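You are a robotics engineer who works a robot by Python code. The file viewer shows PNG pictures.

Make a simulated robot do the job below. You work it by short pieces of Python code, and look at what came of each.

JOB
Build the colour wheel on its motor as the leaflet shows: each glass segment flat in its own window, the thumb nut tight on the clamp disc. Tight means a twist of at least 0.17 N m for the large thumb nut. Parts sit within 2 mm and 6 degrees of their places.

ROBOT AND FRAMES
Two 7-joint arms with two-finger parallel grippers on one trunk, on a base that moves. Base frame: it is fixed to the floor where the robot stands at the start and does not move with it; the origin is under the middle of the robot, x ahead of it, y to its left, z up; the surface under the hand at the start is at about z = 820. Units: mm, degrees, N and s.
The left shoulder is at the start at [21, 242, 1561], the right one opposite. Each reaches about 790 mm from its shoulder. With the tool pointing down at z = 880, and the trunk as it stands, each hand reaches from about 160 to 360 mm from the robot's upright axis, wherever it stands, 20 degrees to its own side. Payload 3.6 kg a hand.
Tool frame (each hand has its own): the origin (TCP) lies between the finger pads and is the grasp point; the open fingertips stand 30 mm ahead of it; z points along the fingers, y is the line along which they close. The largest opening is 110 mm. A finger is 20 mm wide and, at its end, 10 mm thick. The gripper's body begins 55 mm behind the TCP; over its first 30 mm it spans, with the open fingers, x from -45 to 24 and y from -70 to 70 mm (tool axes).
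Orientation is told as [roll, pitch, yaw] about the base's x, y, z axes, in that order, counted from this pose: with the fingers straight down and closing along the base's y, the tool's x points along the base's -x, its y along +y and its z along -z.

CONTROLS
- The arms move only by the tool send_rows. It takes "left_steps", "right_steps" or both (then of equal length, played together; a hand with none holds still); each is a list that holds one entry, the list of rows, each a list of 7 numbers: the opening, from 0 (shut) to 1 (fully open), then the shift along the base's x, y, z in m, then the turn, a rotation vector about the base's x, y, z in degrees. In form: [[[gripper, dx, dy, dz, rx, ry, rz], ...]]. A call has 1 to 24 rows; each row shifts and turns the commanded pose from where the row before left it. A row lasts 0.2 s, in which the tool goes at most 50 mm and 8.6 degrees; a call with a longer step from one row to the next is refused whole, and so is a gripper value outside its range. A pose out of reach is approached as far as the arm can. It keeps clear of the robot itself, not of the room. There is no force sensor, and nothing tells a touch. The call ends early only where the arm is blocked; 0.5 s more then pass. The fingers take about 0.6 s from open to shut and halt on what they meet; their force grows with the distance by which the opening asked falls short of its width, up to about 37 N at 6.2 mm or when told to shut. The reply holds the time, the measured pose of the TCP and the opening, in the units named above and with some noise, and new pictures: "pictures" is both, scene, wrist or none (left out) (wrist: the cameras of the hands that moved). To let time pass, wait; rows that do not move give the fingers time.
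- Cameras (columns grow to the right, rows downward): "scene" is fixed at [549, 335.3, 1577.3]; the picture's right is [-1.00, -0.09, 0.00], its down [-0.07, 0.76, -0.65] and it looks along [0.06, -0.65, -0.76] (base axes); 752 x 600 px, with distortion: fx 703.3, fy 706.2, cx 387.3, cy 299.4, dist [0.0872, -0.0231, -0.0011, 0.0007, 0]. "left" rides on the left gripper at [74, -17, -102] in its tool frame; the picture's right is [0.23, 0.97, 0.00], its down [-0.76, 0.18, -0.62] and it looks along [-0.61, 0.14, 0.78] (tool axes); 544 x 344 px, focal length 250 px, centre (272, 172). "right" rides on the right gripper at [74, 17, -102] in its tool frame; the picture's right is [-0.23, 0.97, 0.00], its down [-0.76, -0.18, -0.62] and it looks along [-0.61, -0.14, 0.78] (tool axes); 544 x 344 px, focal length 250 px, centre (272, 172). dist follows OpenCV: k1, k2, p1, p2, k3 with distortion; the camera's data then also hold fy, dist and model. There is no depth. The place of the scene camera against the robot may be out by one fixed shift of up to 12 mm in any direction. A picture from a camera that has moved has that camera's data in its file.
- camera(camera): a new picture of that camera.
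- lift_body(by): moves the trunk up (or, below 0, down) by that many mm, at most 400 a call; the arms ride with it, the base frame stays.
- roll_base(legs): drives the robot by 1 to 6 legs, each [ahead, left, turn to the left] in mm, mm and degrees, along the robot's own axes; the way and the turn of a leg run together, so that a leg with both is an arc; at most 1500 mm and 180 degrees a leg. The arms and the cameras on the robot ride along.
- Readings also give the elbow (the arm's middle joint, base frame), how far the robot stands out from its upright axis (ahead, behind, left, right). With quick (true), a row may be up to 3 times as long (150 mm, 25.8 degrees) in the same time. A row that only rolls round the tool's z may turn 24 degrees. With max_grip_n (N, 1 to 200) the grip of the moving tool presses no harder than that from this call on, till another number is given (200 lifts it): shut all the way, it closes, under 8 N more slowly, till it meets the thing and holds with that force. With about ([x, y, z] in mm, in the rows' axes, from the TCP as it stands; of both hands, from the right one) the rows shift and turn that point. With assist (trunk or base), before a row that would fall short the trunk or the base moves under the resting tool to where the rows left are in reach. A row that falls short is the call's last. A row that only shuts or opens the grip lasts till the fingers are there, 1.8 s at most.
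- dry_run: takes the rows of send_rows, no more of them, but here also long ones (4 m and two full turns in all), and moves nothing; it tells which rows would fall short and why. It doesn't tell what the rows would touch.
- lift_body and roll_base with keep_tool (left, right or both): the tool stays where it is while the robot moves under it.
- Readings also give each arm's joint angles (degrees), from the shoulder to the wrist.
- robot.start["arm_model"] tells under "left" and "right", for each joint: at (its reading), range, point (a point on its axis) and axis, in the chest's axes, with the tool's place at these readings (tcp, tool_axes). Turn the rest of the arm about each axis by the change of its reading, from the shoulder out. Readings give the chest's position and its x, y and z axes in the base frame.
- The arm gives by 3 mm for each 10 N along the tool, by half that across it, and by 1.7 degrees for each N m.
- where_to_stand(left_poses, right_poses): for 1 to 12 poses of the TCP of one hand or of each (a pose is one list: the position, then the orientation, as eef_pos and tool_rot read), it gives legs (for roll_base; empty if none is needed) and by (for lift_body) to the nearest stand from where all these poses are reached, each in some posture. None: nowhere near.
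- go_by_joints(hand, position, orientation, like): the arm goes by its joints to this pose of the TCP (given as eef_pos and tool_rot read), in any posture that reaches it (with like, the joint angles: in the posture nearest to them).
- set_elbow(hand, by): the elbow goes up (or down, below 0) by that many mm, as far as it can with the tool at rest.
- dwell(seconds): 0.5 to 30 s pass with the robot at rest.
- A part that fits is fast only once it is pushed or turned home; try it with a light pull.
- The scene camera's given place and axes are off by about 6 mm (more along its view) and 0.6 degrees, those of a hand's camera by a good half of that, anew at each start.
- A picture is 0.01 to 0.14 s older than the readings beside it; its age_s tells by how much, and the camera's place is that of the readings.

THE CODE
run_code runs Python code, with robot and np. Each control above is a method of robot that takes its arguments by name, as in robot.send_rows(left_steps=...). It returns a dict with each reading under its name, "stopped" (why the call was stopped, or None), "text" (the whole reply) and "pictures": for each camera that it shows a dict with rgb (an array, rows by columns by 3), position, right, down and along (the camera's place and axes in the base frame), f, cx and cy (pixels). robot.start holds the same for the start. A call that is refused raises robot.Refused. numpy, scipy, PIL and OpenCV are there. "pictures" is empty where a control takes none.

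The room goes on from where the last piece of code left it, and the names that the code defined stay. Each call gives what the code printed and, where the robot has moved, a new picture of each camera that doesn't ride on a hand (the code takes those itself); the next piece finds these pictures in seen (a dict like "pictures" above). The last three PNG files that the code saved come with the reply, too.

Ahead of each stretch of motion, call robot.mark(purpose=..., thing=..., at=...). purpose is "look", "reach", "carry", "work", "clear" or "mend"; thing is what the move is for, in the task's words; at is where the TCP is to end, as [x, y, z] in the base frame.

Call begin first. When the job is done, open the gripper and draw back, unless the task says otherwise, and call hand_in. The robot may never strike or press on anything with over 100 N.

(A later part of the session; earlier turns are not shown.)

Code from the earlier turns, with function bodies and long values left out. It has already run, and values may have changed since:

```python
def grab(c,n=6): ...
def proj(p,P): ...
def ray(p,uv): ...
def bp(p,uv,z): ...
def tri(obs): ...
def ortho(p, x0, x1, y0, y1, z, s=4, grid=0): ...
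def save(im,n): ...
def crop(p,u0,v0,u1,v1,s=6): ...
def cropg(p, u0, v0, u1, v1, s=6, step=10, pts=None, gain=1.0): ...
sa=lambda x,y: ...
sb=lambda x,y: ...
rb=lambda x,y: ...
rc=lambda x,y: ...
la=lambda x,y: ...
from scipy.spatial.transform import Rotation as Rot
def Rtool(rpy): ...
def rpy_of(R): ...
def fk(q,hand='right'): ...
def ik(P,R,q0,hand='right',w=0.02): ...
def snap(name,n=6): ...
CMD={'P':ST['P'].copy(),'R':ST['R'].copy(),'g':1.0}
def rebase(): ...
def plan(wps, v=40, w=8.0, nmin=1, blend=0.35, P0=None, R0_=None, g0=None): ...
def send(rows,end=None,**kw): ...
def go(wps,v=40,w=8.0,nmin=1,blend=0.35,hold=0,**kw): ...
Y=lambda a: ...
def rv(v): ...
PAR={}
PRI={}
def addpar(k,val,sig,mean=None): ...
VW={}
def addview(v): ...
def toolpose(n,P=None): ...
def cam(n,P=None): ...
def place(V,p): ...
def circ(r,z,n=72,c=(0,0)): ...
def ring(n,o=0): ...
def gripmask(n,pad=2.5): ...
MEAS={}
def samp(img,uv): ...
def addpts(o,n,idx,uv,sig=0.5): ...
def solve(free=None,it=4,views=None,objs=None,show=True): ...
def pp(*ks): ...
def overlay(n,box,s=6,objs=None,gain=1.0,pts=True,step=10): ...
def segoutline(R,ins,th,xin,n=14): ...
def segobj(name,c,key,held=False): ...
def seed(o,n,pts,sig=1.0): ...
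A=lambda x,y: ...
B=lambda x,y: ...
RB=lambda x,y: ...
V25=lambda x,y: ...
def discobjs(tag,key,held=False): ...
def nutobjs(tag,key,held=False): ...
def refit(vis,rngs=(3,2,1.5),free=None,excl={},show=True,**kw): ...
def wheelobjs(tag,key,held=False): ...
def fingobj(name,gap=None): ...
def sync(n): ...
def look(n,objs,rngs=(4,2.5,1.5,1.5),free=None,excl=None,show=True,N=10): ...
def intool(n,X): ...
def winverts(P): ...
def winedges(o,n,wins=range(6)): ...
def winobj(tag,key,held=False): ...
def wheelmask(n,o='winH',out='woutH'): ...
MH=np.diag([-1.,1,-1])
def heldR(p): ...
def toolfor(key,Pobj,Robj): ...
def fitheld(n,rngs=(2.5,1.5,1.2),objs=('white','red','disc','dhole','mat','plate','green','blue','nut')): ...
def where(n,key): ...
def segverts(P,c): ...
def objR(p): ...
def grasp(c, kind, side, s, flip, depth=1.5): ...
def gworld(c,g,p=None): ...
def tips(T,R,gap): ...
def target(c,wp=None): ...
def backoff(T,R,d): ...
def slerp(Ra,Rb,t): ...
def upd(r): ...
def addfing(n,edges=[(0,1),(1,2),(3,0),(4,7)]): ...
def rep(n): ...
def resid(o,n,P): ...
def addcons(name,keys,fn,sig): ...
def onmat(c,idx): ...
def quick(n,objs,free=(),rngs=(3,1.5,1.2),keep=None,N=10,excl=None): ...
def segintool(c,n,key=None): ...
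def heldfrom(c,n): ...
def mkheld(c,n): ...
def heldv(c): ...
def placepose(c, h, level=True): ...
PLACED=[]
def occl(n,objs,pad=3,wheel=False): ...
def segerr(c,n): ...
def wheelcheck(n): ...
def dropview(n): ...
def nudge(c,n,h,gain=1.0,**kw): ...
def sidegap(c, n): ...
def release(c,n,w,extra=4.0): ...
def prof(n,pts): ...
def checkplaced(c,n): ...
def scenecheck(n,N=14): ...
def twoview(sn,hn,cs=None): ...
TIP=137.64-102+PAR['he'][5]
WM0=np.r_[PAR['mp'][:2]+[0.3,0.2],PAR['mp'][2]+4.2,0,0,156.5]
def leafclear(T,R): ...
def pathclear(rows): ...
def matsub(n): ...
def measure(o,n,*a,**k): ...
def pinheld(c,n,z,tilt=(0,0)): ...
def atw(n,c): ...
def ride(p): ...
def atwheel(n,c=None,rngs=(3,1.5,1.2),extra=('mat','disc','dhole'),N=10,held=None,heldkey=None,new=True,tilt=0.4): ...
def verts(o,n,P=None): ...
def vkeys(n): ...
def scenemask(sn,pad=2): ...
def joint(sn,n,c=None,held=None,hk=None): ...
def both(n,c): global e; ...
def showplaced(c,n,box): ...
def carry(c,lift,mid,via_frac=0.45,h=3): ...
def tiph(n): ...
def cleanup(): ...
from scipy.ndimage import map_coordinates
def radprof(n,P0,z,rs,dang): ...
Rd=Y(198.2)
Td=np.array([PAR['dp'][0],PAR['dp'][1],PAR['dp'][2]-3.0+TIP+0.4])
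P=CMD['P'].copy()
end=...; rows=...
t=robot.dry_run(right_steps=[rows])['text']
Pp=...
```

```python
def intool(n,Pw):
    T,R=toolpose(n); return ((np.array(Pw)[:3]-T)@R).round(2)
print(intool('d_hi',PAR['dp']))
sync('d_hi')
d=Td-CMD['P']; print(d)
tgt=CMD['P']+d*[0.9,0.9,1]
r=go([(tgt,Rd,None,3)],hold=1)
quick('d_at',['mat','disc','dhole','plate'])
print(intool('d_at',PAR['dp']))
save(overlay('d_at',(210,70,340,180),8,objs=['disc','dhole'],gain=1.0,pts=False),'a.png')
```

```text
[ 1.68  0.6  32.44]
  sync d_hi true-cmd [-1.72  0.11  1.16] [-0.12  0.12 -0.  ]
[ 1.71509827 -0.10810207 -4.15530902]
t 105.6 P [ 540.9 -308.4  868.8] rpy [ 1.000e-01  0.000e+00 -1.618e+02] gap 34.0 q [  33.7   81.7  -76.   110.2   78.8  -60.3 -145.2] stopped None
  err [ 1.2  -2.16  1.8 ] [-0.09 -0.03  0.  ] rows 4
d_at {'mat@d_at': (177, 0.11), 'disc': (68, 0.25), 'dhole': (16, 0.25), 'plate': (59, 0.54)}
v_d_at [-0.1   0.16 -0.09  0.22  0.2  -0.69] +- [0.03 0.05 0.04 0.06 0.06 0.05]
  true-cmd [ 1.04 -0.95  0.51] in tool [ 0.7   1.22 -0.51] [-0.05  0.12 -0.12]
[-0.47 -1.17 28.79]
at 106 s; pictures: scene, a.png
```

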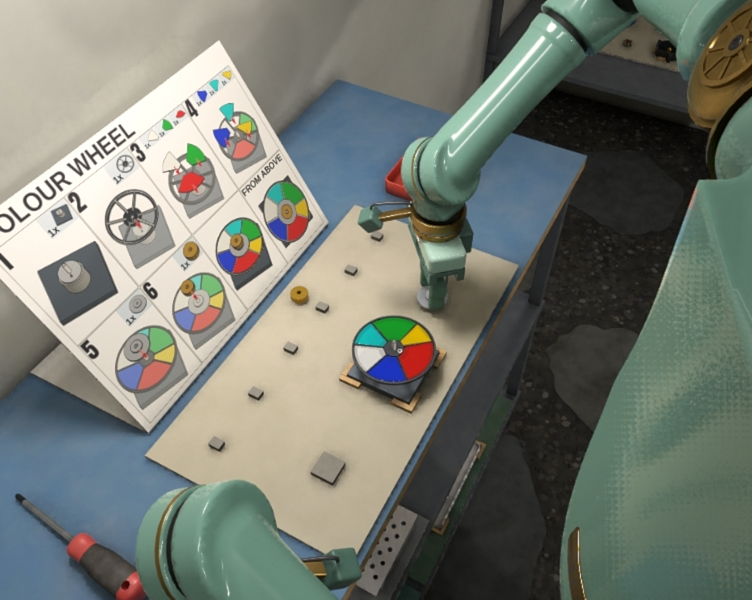

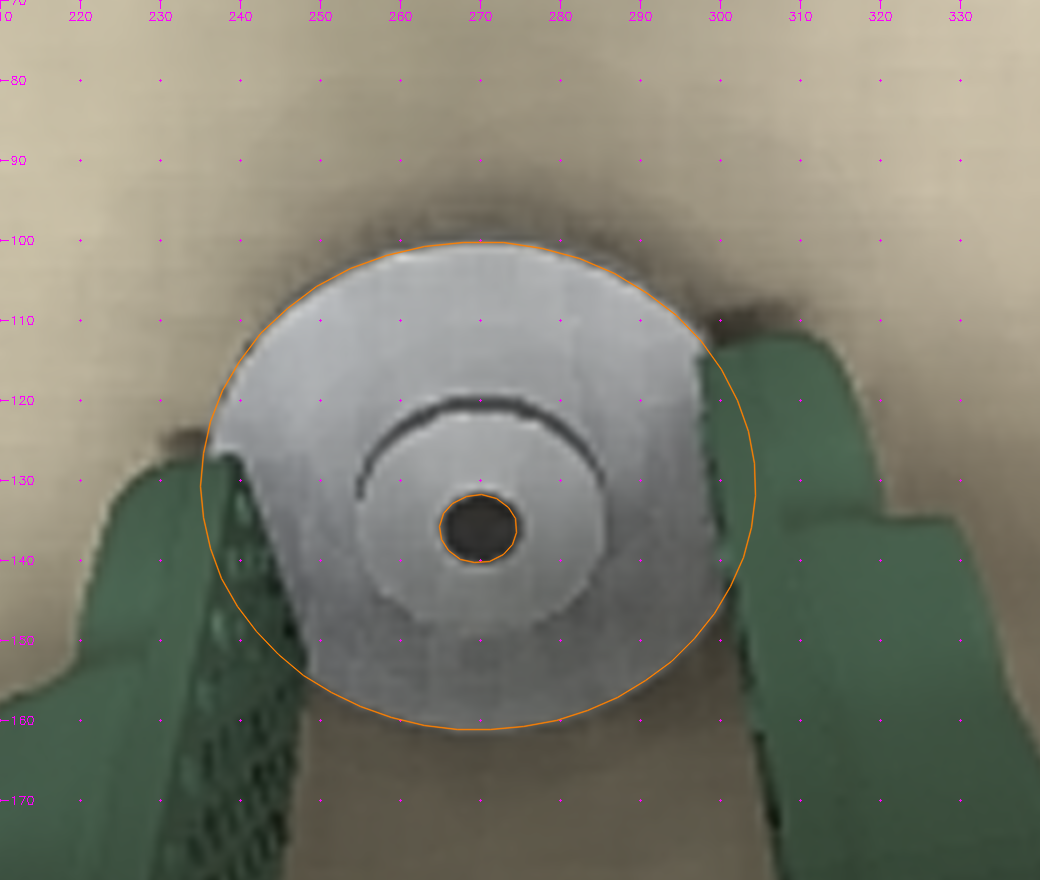

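```python
Tt,Rt_=toolpose('d_at')
d=Rt_@np.array([-0.2,-0.6,0.5])
rows=[[0.1,*(d/2000),0,0,0]]*2+[[0.1,0,0,0,0,0,0]]*3
rows=[[float(x) for x in w] for w in rows]
r=send(rows,(CMD['P']+d,CMD['R'],0.1),max_grip_n=12)
addpar('h_disc',[0,0,-28.4,0,0,0],[2,2,0.6,1,1,1e-3]); discobjs('H','h_disc',True)
def fingermask(n,m=1.5):
    return occl(n,[],m)
quick('d_grip',['mat','plate','discH','dholeH'],free=['h_disc'])
print(intool('d_grip',PAR['dp']))
save(overlay('d_grip',(210,70,340,180),8,objs=['discH','dholeH'],gain=1.0,pts=True),'a.png')
```

```text
t 107.9 P [ 541.2 -306.1  868.4] rpy [-1.000e-01  1.000e-01 -1.621e+02] gap 17.9 q [  33.5   81.8  -76.   110.4   78.3  -59.8 -144.7] stopped None
  err [ 1.88 -0.37  1.9 ] [ 0.13 -0.06 -0.3 ] rows 5
d_grip {'mat@d_grip': (183, 0.04), 'plate': (54, 0.4), 'discH': (56, 0.14), 'dholeH': (16, 0.22)}
v_d_grip [ 0.01  0.03 -0.06  0.26 -0.26 -0.6 ] +- [0.05 0.05 0.04 0.18 0.15 0.1 ]
h_disc [  1.79   0.14 -28.23   0.61  -0.59   0.  ] +- [0.17 0.06 0.34 0.66 0.39 0.  ]
  true-cmd [ 1.14 -0.93  0.21] in tool [ 0.8   1.23 -0.21] [ 0.14 -0.15 -0.36]
[-0.53 -0.52 28.  ]
at 108 s; pictures: scene, a.png
```

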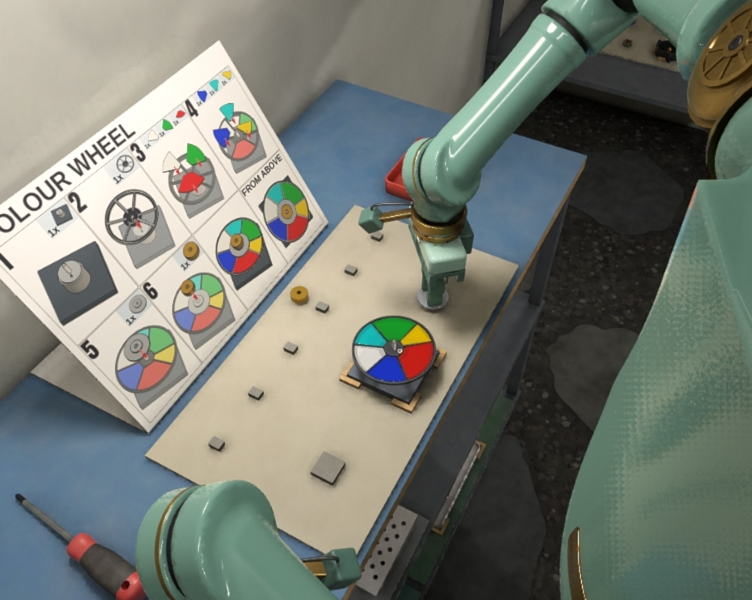

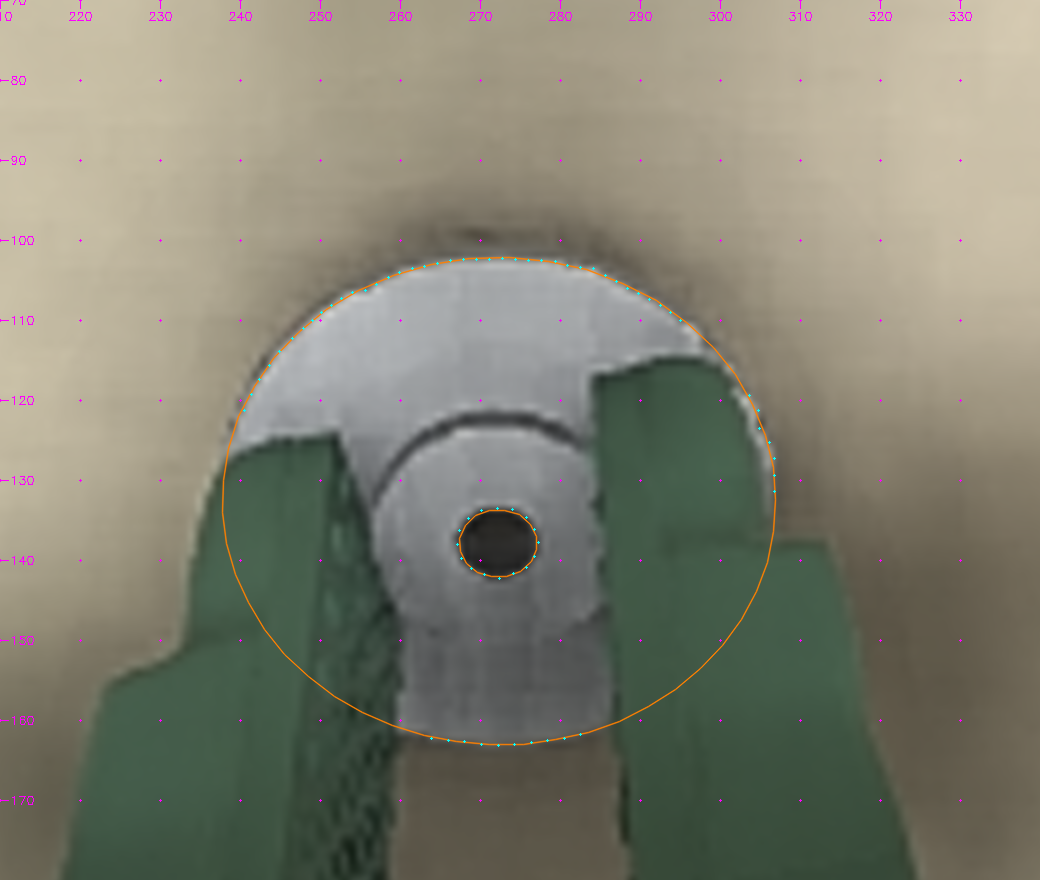

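```python
import io,contextlib
views=['g_rel','r_rel','b_rel','c_rel','y_p1','y_rel']
ims=[]; WMV={}
wm_save=PAR['wm'].copy(); placed_save=list(PLACED); dsave={p:PAR['d_'+p].copy() for p in PLACED}
order={'g_rel':2,'r_rel':3,'b_rel':4,'c_rel':5,'y_p1':5,'y_rel':6}
for n in views:
    PLACED[:]=placed_save[:order[n]]
    with contextlib.redirect_stdout(io.StringIO()): atwheel(n,new=False,held=['yellowH'] if n=='y_p1' else None,heldkey=[],extra=('mat',))
    WMV[n]=PAR['wm'].copy(); print(n,(PAR['wm']-WM0).round(2),rpy_of(toolpose(n)[1]).round(0))
    c=cam(n); q=proj(c,PAR['wm'][:3]+[0,0,7]); u,v=int(q[0]),int(q[1])
    ims.append(overlay(n,(u-18,v-20,u+18,v+20),12,objs=['shaftM'],gain=1.3,pts=False,step=1000))
PLACED[:]=placed_save
save(np.vstack([np.hstack(ims[:3]),np.hstack(ims[3:])]),'a.png')
```

```text
g_rel [ 0.28 -0.1   0.12 -0.01  0.04 -0.16] [-0. -0.  8.]
r_rel [ 0.13 -0.72  0.37 -0.08  0.06 -0.41] [ 0.  0. 67.]
b_rel [ 0.19 -0.03 -0.52  0.12  0.12 -0.27] [  -0.   -0. -127.]
c_rel [ 0.12  0.28 -0.08  0.03  1.28 -1.07] [  0.   0. 178.]
y_p1 [ 0.06 -0.08 -0.13  0.04  0.05 -0.38] [  -0.   -0. -162.]
y_rel [-0.4  -0.14 -0.75 -0.04  0.18 -0.29] [  -0.   -0. -162.]
at 108 s; pictures: a.png
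```

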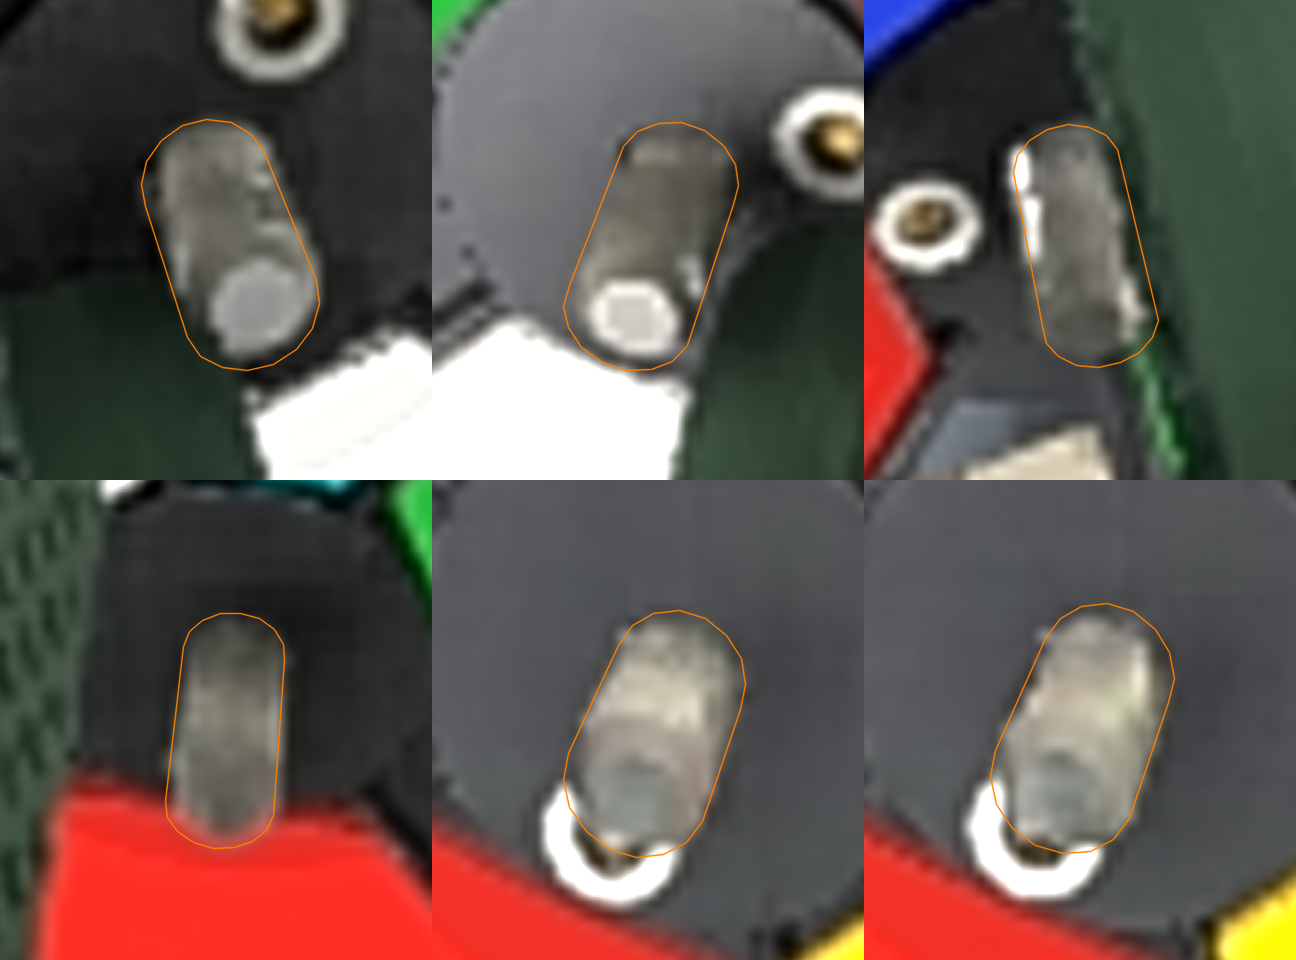

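```python
for p in PLACED: PAR['d_'+p][:]=dsave[p]
PAR['wm'][:]=WM0+[0.08,-0.03,-0.2,0,0,-0.3]
cleanup()
PRI['h_disc'][0][:]=[1.7,0.1,-28.1,0,0,0]; PRI['h_disc'][1][:]=[2,2,.25,.4,.4,1e-3]
solve(it=3,free=['h_disc'],views=['d_grip'],objs=['discH','dholeH'],show=True); pp('h_disc')
PRI['h_disc'][0][:]=PAR['h_disc']; PRI['h_disc'][1][:]=[.3,.15,.25,.6,.4,1e-3]
sync('d_grip')
DH=6.0   # disc height
SOFF=np.array([-0.07,0.25,0])
def discpose(h,yaw=198.2):
    # tool pose with the disc's bottom h above the wheel's top, on the shaft's axis
    R=Y(yaw); p=PAR['h_disc']; X=MH@p[:3]+[0,0,DH]
    return PAR['wm'][:3]+SOFF+[0,0,h]-R@X,R
Th,Rh=discpose(14+2.5); print(Th,discpose(0)[0])
P=CMD['P'].copy()
rows,end=plan([(P+[0,0,18],Rh,None,10),(np.r_[P[:2]*0.75+Th[:2]*0.25,922],Rh,None),(Th+[0,0,10],Rh,None),(Th,Rh,None,5)],v=28)
pathclear(rows); t=robot.dry_run(right_steps=[rows])['text']; print(t)
Pp=P.copy()
for w in rows:
    Pp=Pp+np.array(w[1:4])*1000; print(Pp.round(1),round(np.hypot(*(Pp[:2]-PAR['mp'][:2])),1),round(Pp[2]-34.1,1))
```

```text
{'discH/d_grip': (56, 0.16), 'dholeH/d_grip': (16, 0.22)}
h_disc [  1.7    0.16 -28.05   0.13  -0.26   0.  ] +- [0.1  0.05 0.2  0.36 0.25 0.  ]
  sync d_grip true-cmd [ 1.14 -0.93  0.21] [ 0.14 -0.15 -0.36]
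[ 585.87436583 -188.19289472  916.62149158] [ 585.87436583 -188.19289472  900.12149158]
leaflet 163.0 tip z [842, 852, 869, 889, 893, 895, 896, 894, 889, 887]
every row is in reach
[ 540.5 -306.7  871.6] 125.2 837.5
[ 540.6 -306.3  881.8] 124.8 847.7
[ 544.9 -295.   899.4] 112.7 865.3
[ 551.8 -277.2  918.6] 93.6 884.5
[ 561.1 -252.7  923.3] 67.4 889.2
[ 571.1 -226.8  924.6] 39.6 890.5
[ 581.  -200.9  926. ] 11.9 891.9
[ 585.9 -188.2  924.1] 2.2 890.0
[ 585.9 -188.2  919.1] 2.2 885.0
[ 585.9 -188.2  916.6] 2.2 882.5
at 108 s; pictures: scene
```

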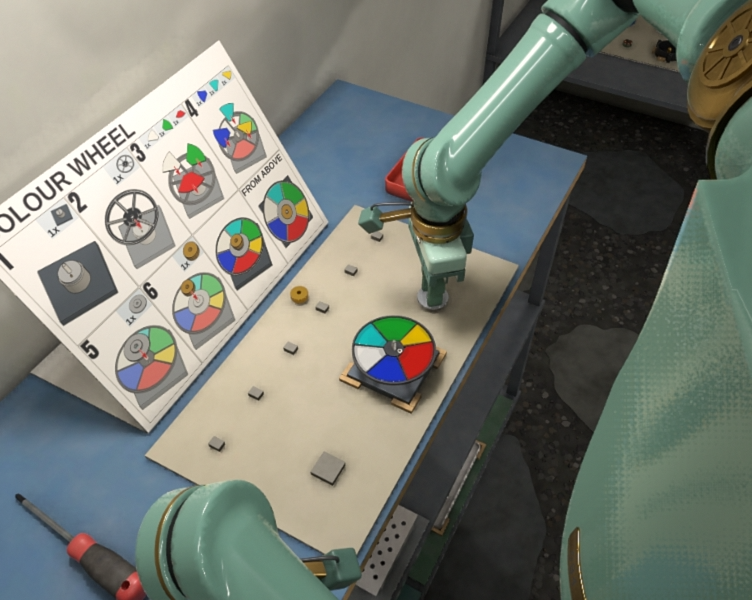

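```python
robot.mark(purpose='carry',thing='clamp disc',at=[float(x) for x in discpose(0)[0]])
r=send(rows,end)
def discerr(n):
    Pd,Ro=where(n,'h_disc'); T,R=toolpose(n)
    ax=Ro[:,2]; bot=Pd-ax*DH
    Rw=objR(PAR['wm']); c0=PAR['wm'][:3]+SOFF
    e=Rw.T@(bot-c0); h=e[2]; off=bot-(c0+Rw[:,2]*h)
    print('  disc bottom off axis',off.round(2),'height over wheel',round(h,2),'tilt',np.degrees(ax[:2]).round(2))
    return off,h
def discview(n):
    atwheel(n,held=['discH','dholeH'],heldkey=['h_disc'],extra=('mat','nut'))
    discerr(n)
    scenecheck('S'+n); joint('S'+n,n,held=['discH'],hk=['h_disc'])
    return discerr(n)
off,h=discview('d_over')
save(overlay('d_over',(170,30,370,200),5,objs=['discH','dholeH','woutM']+[p+'M' for p in PLACED],gain=1.0,pts=True),'a.png')
save(overlay('Sd_over',(340,290,460,400),8,objs=['discH','woutM'],gain=1.0,pts=True),'b.png')
```

```text
t 110.4 P [ 586.9 -189.6  917.6] rpy [-1.000e-01  2.000e-01 -1.616e+02] gap 17.9 q [  41.9   68.4  -71.8  120.3   83.9  -87.2 -119.7] stopped None
  err [ 1.03 -1.41  0.98] [ 0.16 -0.16  0.2 ] rows 10
d_over {'discH': (52, 0.16), 'dholeH': (16, 0.21), 'woutM': (188, 0.1), 'whiteM': (109, 0.05), 'greenM': (77, 0.05), 'redM': (47, 0.06), 'blueM': (91, 0.04), 'cyanM': (102, 0.05), 'yellowM': (2, 0.38), 'plate': (37, 0.07), 'mat@d_over': (144, 0.1)}
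v_d_over [-0.04 -0.04 -0.04 -0.88  0.32 -0.85] +- [0.03 0.06 0.04 0.08 0.06 0.12]
h_disc [  1.79   0.16 -28.     0.1   -0.62   0.  ] +- [0.1  0.05 0.2  0.51 0.26 0.  ]
  wheel moved [-1.43  0.05 -1.11 -0.07 -0.29 -0.47] {'white': [-0.0, 0.16, 0.08], 'green': [-0.53, -0.09, 0.46], 'red': [-0.4, -0.15, -0.34], 'blue': [-0.05, -0.2, 0.09], 'cyan': [0.18, 0.07, -0.61], 'yellow': [-0.24, 0.21, 0.25]}
  true-cmd [-0.48 -0.26 -1.99] [ 0.01 -0.2   0.16]
  disc bottom off axis [ 1.08 -0.41  0.01] height over wheel 15.47 tilt [0.36 0.27]
Sd_over {'discH': (13, 0.36), 'whiteM': (17, 0.1), 'greenM': (6, 0.17), 'redM': (52, 0.1), 'blueM': (44, 0.04), 'cyanM': (29, 0.04), 'yellowM': (15, 0.05), 'woutM': (47, 0.46)}
h_disc [  1.7    0.2  -27.79   0.05  -0.51   0.  ] +- [0.08 0.05 0.16 0.49 0.24 0.  ]
  wheel moved [-0.85  0.06 -0.31  0.09 -0.21 -0.57]
  disc bottom off axis [ 0.97 -0.37  0.  ] height over wheel 15.11 tilt [0.38 0.19]
at 110 s; pictures: scene, a.png, b.png
```

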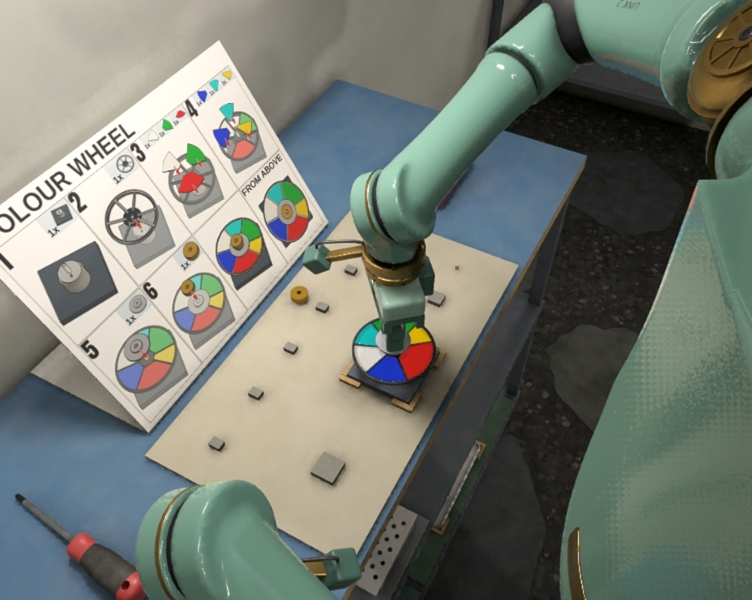

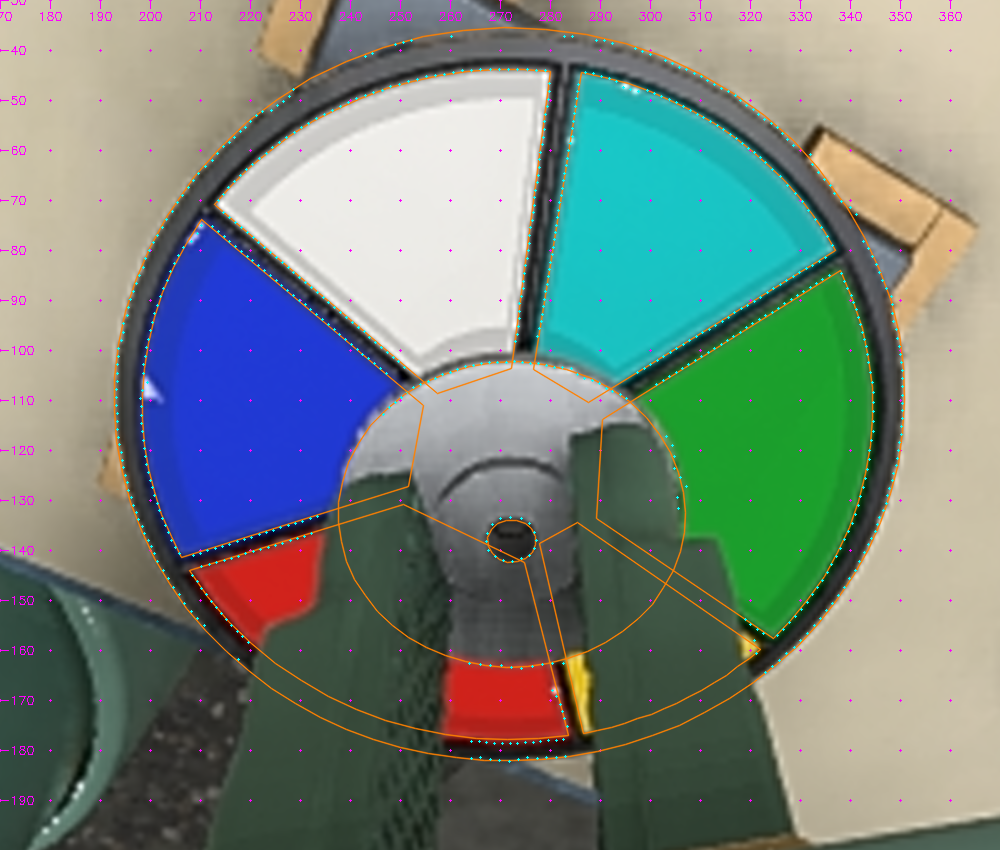

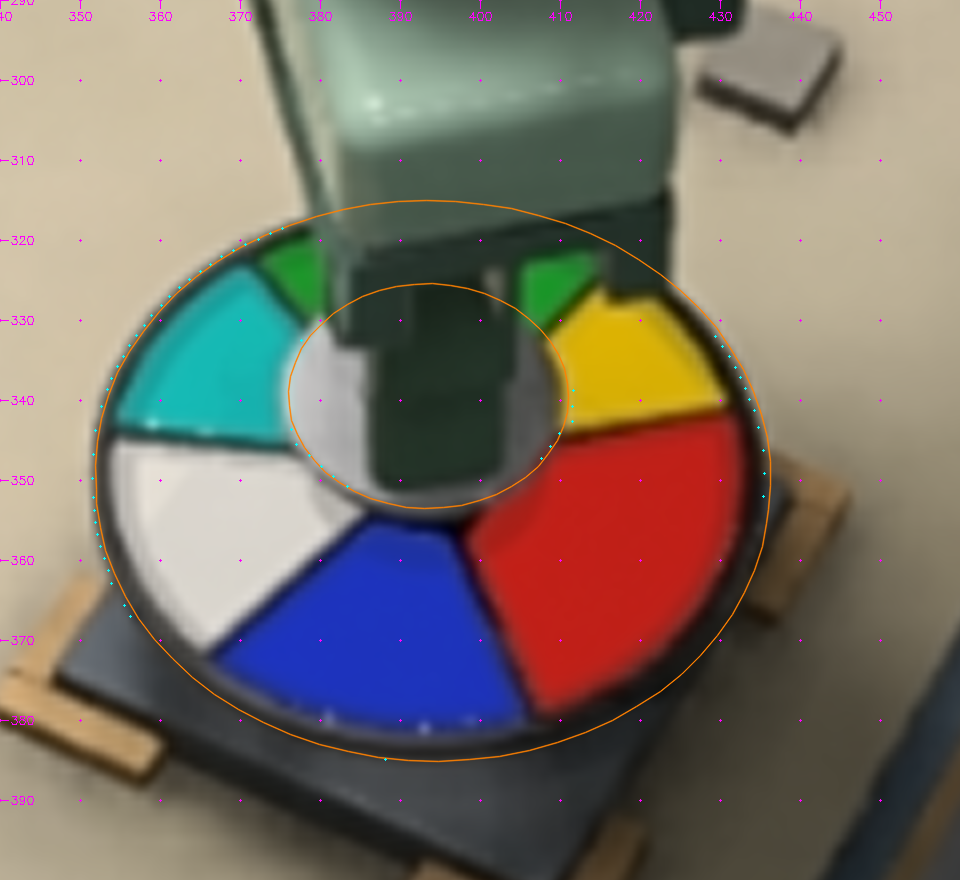

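```python
WM1=WM0+[0.08,-0.03,-0.2,0,0,-0.3]
def hubview(n,held,hk,new=True,scene=True,N=10,extra_occl=()):
    if new: v=snap(n,N); addview(v)
    for k in [k for k in MEAS if k[0].endswith('M') or k[1]==n or k[0] in held]: del MEAS[k]
    PAR['wm'][:]=WM1; PRI['wm']=(WM1.copy(),np.array([.15,.15,.15,.15,.15,1.5]))
    for rng in (3,1.5,1.2):
        for o in held: measure(o,n,min(rng,2))
        k1=occl(n,held[:1]+['shaftM']+list(extra_occl))
        measure('woutM',n,rng,keep=k1)
        for p in PLACED: measure(p+'M',n,rng,keep=k1,sig=0.45)
        solve(it=2,free=['v_'+n]+hk+(['wm']+['d_'+p for p in PLACED]+['bm_'+p for p in PLACED] if rng!=3 else []),views=[n],show=False)
    rep(n); pp('v_'+n,*hk); T,R=toolpose(n); print('  true-cmd',(T-CMD['P']).round(2),Rot.from_matrix(R@CMD['R'].T).as_rotvec(degrees=True).round(2),'wheel',(PAR['wm']-WM1).round(2))
def hubscene(n,held,hk,new=True,extra_occl=()):
    sn='S'+n
    if new: scenecheck(sn)
    VW[sn]['hv']=n
    for rng in (1.5,1.2):
        k0=scenemask(sn); k1=occl(sn,held[:1]+['shaftM']+list(extra_occl),2)
        for o in held: measure(o,sn,rng,keep=k0,sig=0.25)
        for p in PLACED: measure(p+'M',sn,rng,keep=lambda Q:k0(Q)&k1(Q),sig=0.25)
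        measure('woutM',sn,rng,keep=lambda Q:k0(Q)&k1(Q),sig=0.5)
        solve(it=2,free=['v_'+n,'wm']+hk+['d_'+p for p in PLACED]+['bm_'+p for p in PLACED],views=[n,sn],show=False)
    rep(sn); pp('v_'+n,*hk); print('  wheel',(PAR['wm']-WM1).round(2),{p:PAR['d_'+p].round(2).tolist() for p in PLACED})
hubview('d_over',['discH','dholeH'],['h_disc'],new=False); discerr('d_over')
hubscene('d_over',['discH'],['h_disc'],new=False); off,h=discerr('d_over')
print({p:(PRI['d_'+p],PRI['bm_'+p]) for p in PLACED[:2]})
save(overlay('d_over',(255,120,290,155),24,objs=['dholeH'],gain=3.0,pts=False),'a.png')
save(overlay('Sd_over',(340,290,460,400),8,objs=['discH','woutM'],gain=1.0,pts=True),'b.png')
```

```text
d_over {'discH': (52, 0.16), 'dholeH': (16, 0.21), 'woutM': (187, 0.1), 'whiteM': (109, 0.05), 'greenM': (77, 0.05), 'redM': (47, 0.06), 'blueM': (91, 0.04), 'cyanM': (102, 0.05), 'yellowM': (2, 0.37)}
v_d_over [0.01 0.   0.   0.66 0.19 0.23] +- [0.06 0.06 0.06 0.16 0.16 0.19]
h_disc [  1.79   0.16 -28.     0.1   -0.62   0.  ] +- [0.1  0.05 0.2  0.51 0.26 0.  ]
  true-cmd [ 1.06 -0.39 -0.91] [ 0.06 -0.16  0.2 ] wheel [-0.05 -0.01 -0.02 -0.03 -0.06 -0.14]
  disc bottom off axis [ 1.08 -0.41  0.  ] height over wheel 15.66 tilt [0.39 0.22]
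Sd_over {'discH': (11, 0.39), 'whiteM': (17, 0.08), 'greenM': (5, 0.33), 'redM': (53, 0.04), 'blueM': (47, 0.07), 'cyanM': (29, 0.04), 'yellowM': (15, 0.07), 'woutM': (46, 0.09)}
v_d_over [ 0.02 -0.02  0.04  0.46  0.35  0.06] +- [0.06 0.06 0.05 0.08 0.11 0.16]
h_disc [  1.97   0.12 -28.31  -0.07  -0.71   0.  ] +- [0.08 0.05 0.16 0.5  0.25 0.  ]
  wheel [-0.19  0.15 -0.15  0.02 -0.   -0.17] {'white': [-0.02, 0.26, 0.23], 'green': [-0.46, -0.09, 0.24], 'red': [-0.44, -0.24, -0.09], 'blue': [-0.13, 0.05, 0.18], 'cyan': [0.15, 0.11, -0.5], 'yellow': [-0.56, 0.1, -0.31]}
  disc bottom off axis [ 0.83 -0.4  -0.  ] height over wheel 15.31 tilt [0.51 0.08]
{'white': ((array([0., 0., 0.]), array([0.4, 0.4, 0.6])), (array([0., 0.]), array([0.4, 0.4]))), 'green': ((array([0., 0., 0.]), array([0.4, 0.4, 0.6])), (array([0., 0.]), array([0.4, 0.4])))}
at 110 s; pictures: a.png, b.png
```

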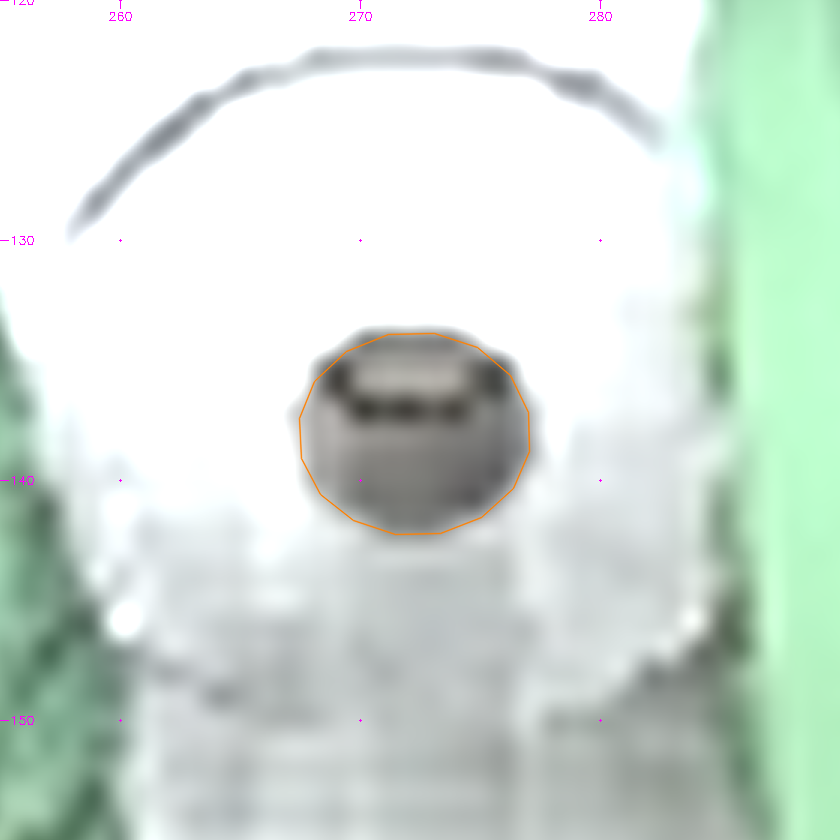

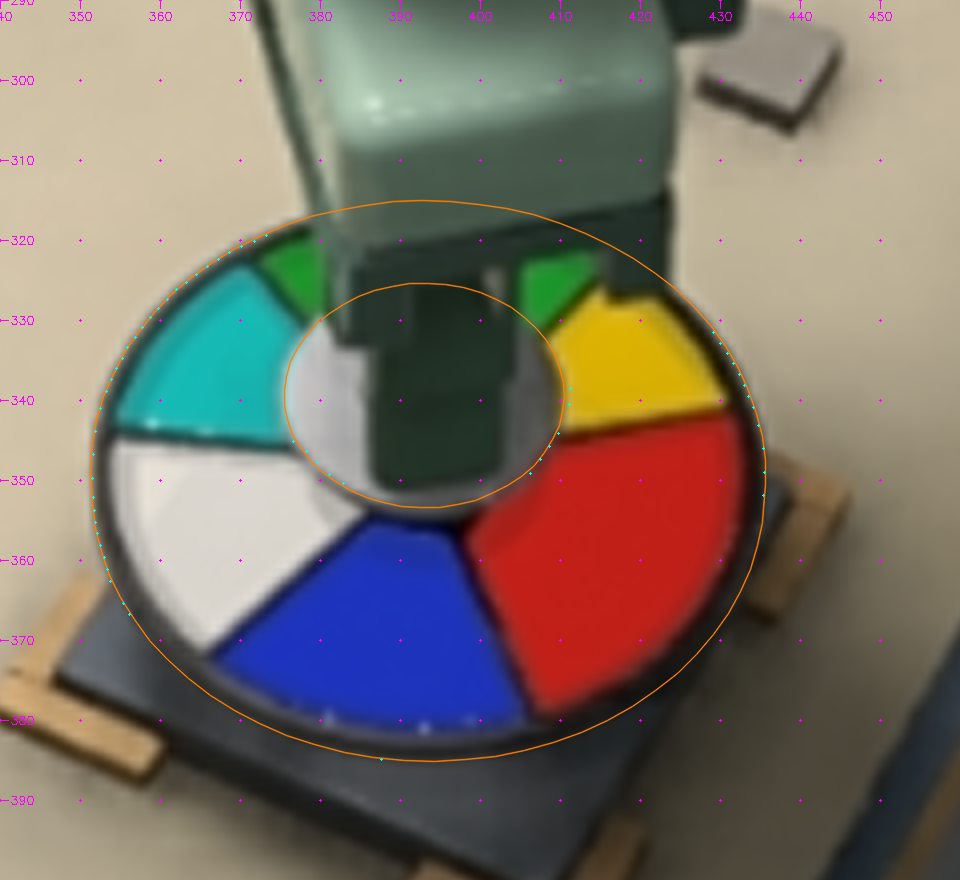

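```python
sync('d_over')
P=CMD['P'].copy(); sh=np.array([-0.65,0.2,0])
r=go([(P+sh+[0,0,-0.6],Rh,None,1.0),(P+sh+[0,0,-6],Rh,None,2.0)],blend=0.2,hold=1)
hubview('d_in',['discH','dholeH'],['h_disc']); off,h=discerr('d_in')
save(overlay('d_in',(230,95,315,170),12,objs=['dholeH','discH'],gain=1.5,pts=False),'a.png')
```

```text
sync d_over true-cmd [ 0.86 -0.23 -1.08] [ 0.08 -0.19  0.24]
t 111.6 P [ 585.5 -188.   910. ] rpy [-1.000e-01  2.000e-01 -1.616e+02] gap 17.9 q [  41.1   67.9  -72.1  119.7   82.6  -86.2 -119.9] stopped None
  err [-0.58  0.23  0.45] [ 0.16 -0.16  0.2 ] rows 6
d_in {'discH': (52, 0.15), 'dholeH': (16, 0.32), 'woutM': (193, 0.09), 'whiteM': (109, 0.05), 'greenM': (81, 0.05), 'redM': (47, 0.04), 'blueM': (90, 0.04), 'cyanM': (106, 0.05), 'yellowM': (5, 0.19)}
v_d_in [-0.01  0.01  0.    0.62 -0.4   0.28] +- [0.06 0.06 0.06 0.16 0.16 0.18]
h_disc [  1.76   0.11 -27.95   0.07  -0.69   0.  ] +- [0.1  0.06 0.2  0.5  0.26 0.  ]
  true-cmd [-0.45  0.22 -0.26] [ 0.12 -0.16  0.16] wheel [-0.05  0.03 -0.02  0.02 -0.07 -0.1 ]
  disc bottom off axis [-0.22  0.23 -0.  ] height over wheel 9.28 tilt [0.47 0.16]
at 112 s; pictures: scene, a.png
```

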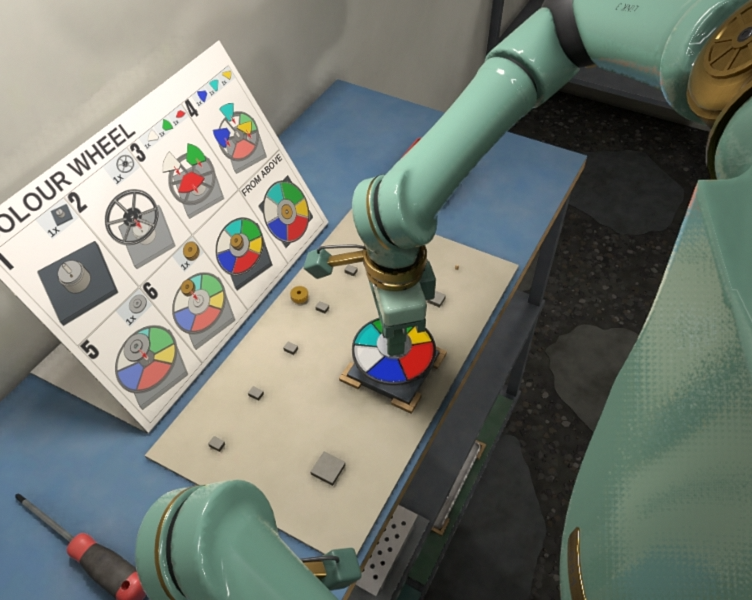

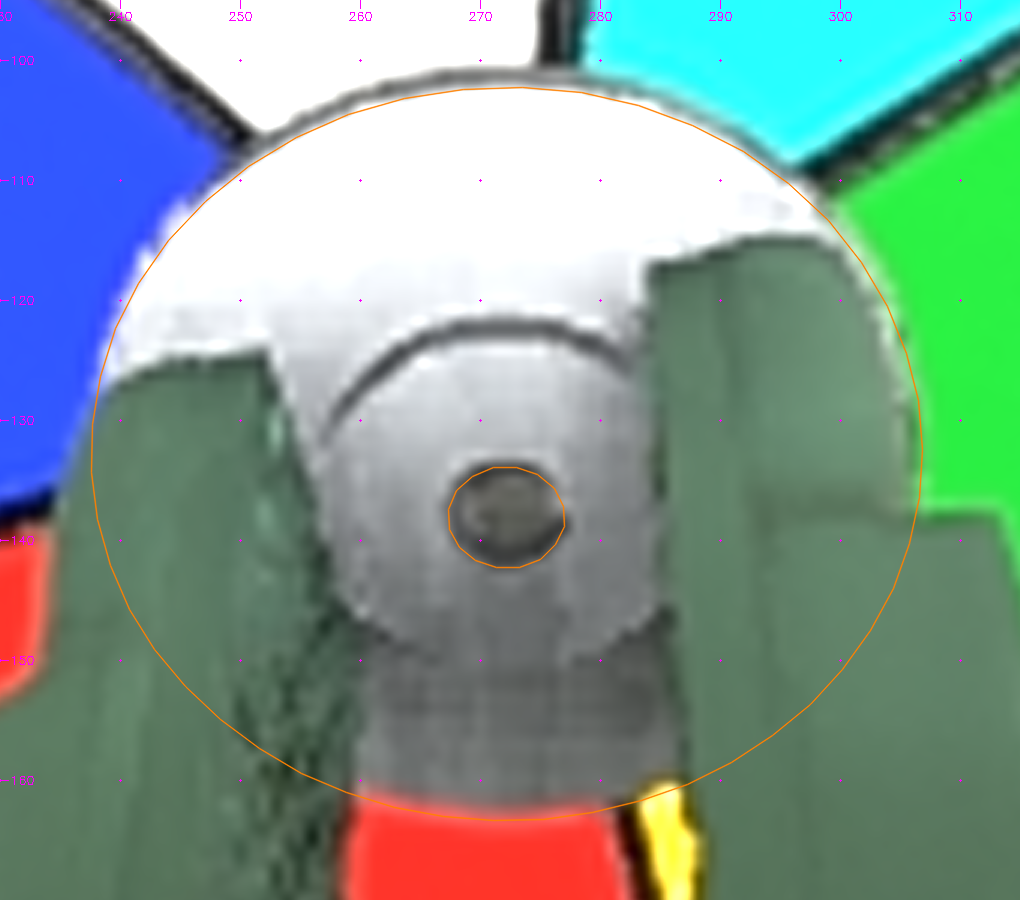

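```python
sync('d_in')
P=CMD['P'].copy(); sh=np.array([0.3,-0.25,0])
r=go([(P+sh+[0,0,-7.5],Rh,None,3.5),(P+sh+[0,0,-10.2],Rh,None,1.5)],blend=0.25,hold=1)
hubview('d_seat',['discH'],['h_disc']); off,h=discerr('d_seat')
save(overlay('d_seat',(230,95,315,170),12,objs=['discH','shaftM'],gain=1.3,pts=False),'a.png')
hubscene('d_seat',['discH'],['h_disc']); off,h=discerr('d_seat')
save(overlay('Sd_seat',(340,290,460,400),8,objs=['discH','woutM'],gain=1.0,pts=False),'b.png')
```

```text
sync d_in true-cmd [-0.45  0.22 -0.26] [ 0.12 -0.16  0.16]
t 113.0 P [ 587.  -189.9  902.8] rpy [   0.3   -0.5 -162.1] gap 18.2 q [  40.8   66.6  -72.5  118.    82.2  -86.6 -119.4] stopped None
  err [ 1.07 -1.64  3.72] [-0.44  0.38 -0.3 ] rows 6
d_seat {'discH': (51, 0.08), 'woutM': (183, 0.09), 'whiteM': (107, 0.06), 'greenM': (81, 0.05), 'redM': (48, 0.03), 'blueM': (90, 0.04), 'cyanM': (103, 0.04), 'yellowM': (3, 0.29)}
v_d_seat [ 0.01 -0.01 -0.    1.09  1.03 -0.91] +- [0.06 0.06 0.06 0.16 0.16 0.17]
h_disc [  2.05   0.17 -27.87   0.27  -0.24   0.  ] +- [0.1  0.06 0.21 0.5  0.26 0.  ]
  true-cmd [0.91 0.27 1.91] [-0.46  0.41 -0.34] wheel [-0.08 -0.08  0.07 -0.04 -0.01 -0.1 ]
  disc bottom off axis [ 0.45 -0.13  0.  ] height over wheel 1.0 tilt [0.55 0.79]
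Sd_seat {'discH': (15, 0.3), 'whiteM': (17, 0.06), 'redM': (41, 0.05), 'blueM': (35, 0.09), 'cyanM': (27, 0.03), 'yellowM': (5, 0.08), 'woutM': (42, 0.07)}
v_d_seat [ 0.03 -0.02  0.05  0.85  1.34 -1.19] +- [0.06 0.06 0.06 0.08 0.1  0.15]
h_disc [  2.22   0.15 -28.16   0.24  -0.32   0.  ] +- [0.08 0.06 0.16 0.5  0.25 0.  ]
  wheel [-0.24  0.21 -0.17  0.02  0.06 -0.09] {'white': [-0.05, 0.21, 0.2], 'green': [-0.52, -0.13, 0.42], 'red': [-0.53, -0.3, -0.1], 'blue': [-0.1, -0.08, 0.26], 'cyan': [0.1, 0.01, -0.63], 'yellow': [-0.68, 0.17, 0.03]}
  disc bottom off axis [ 0.21 -0.14 -0.  ] height over wheel 0.67 tilt [0.63 0.77]
at 113 s; pictures: scene, a.png, b.png
```

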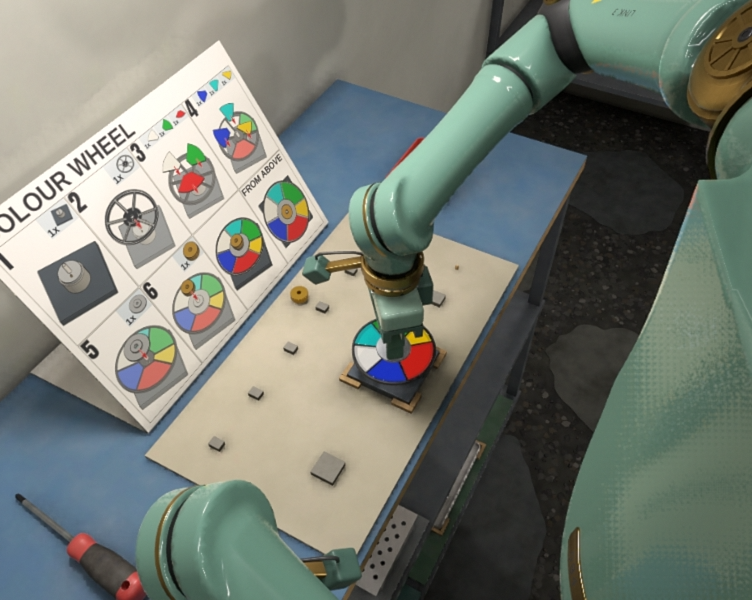

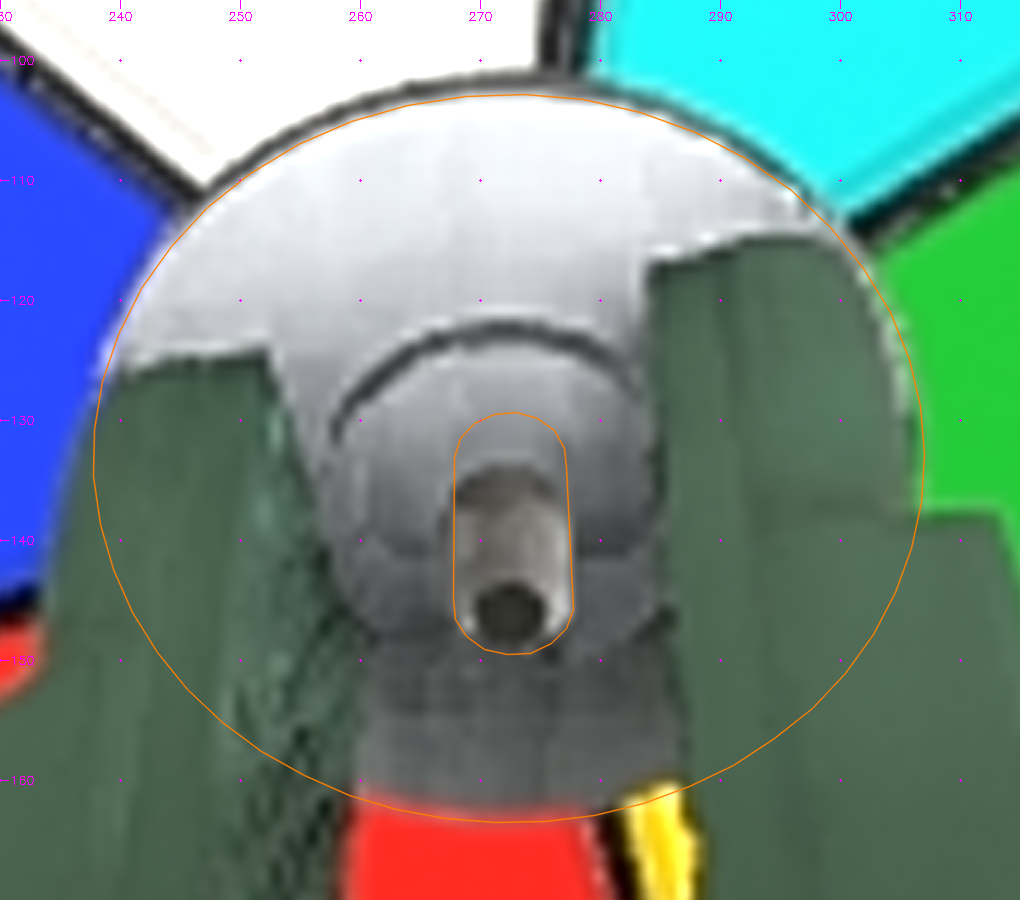

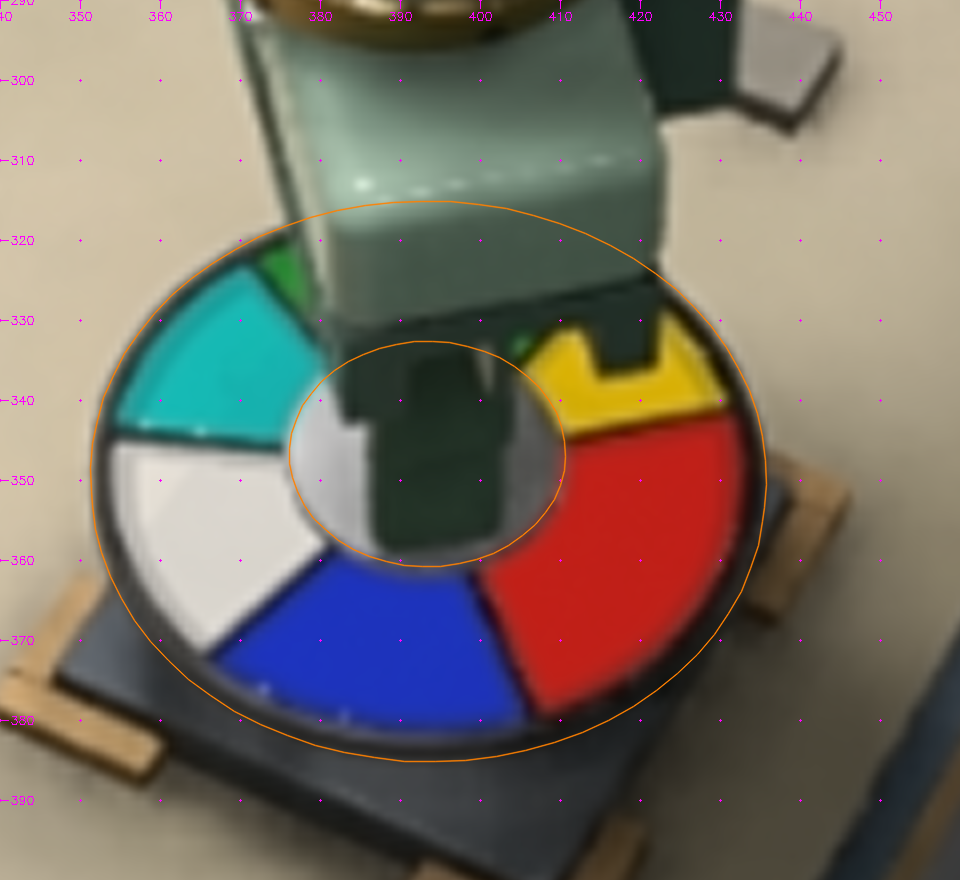

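```python
ims=[]
for n in VW:
    if 'dist' in VW[n]: continue
    c=cam(n); d=PAR['np'][:3]-c['position']
    if d@c['along']<20: continue
    q=proj(c,PAR['np'][:3])
    if 30<q[0]<514 and 20<q[1]<200: print(n,q.round(0),round(np.linalg.norm(d)),round(np.degrees(np.arctan2(np.hypot(*d[:2]),-d[2]))))
for yaw in (150,170,185,198,205):
    Tn=np.array([PAR['np'][0],PAR['np'][1],PAR['np'][2]+TIP-8]); print(yaw,leafclear(Tn,Y(yaw)))
s=VW['Sd_seat']
save(cropg(s,160,230,320,350,7,20),'b.png')
```

```text
start [332. 176.] 557 41
rolled [237.  63.] 435 16
wh_hi [170. 189.] 189 28
g_hi [267. 171.] 204 52
g_at [269. 182.] 190 55
g_at2 [270. 184.] 192 55
g_grip [270. 184.] 191 55
g_up [270. 179.] 197 54
150 14.0
170 8.0
185 7.0
198 12.0
205 16.0
at 113 s; pictures: b.png
```

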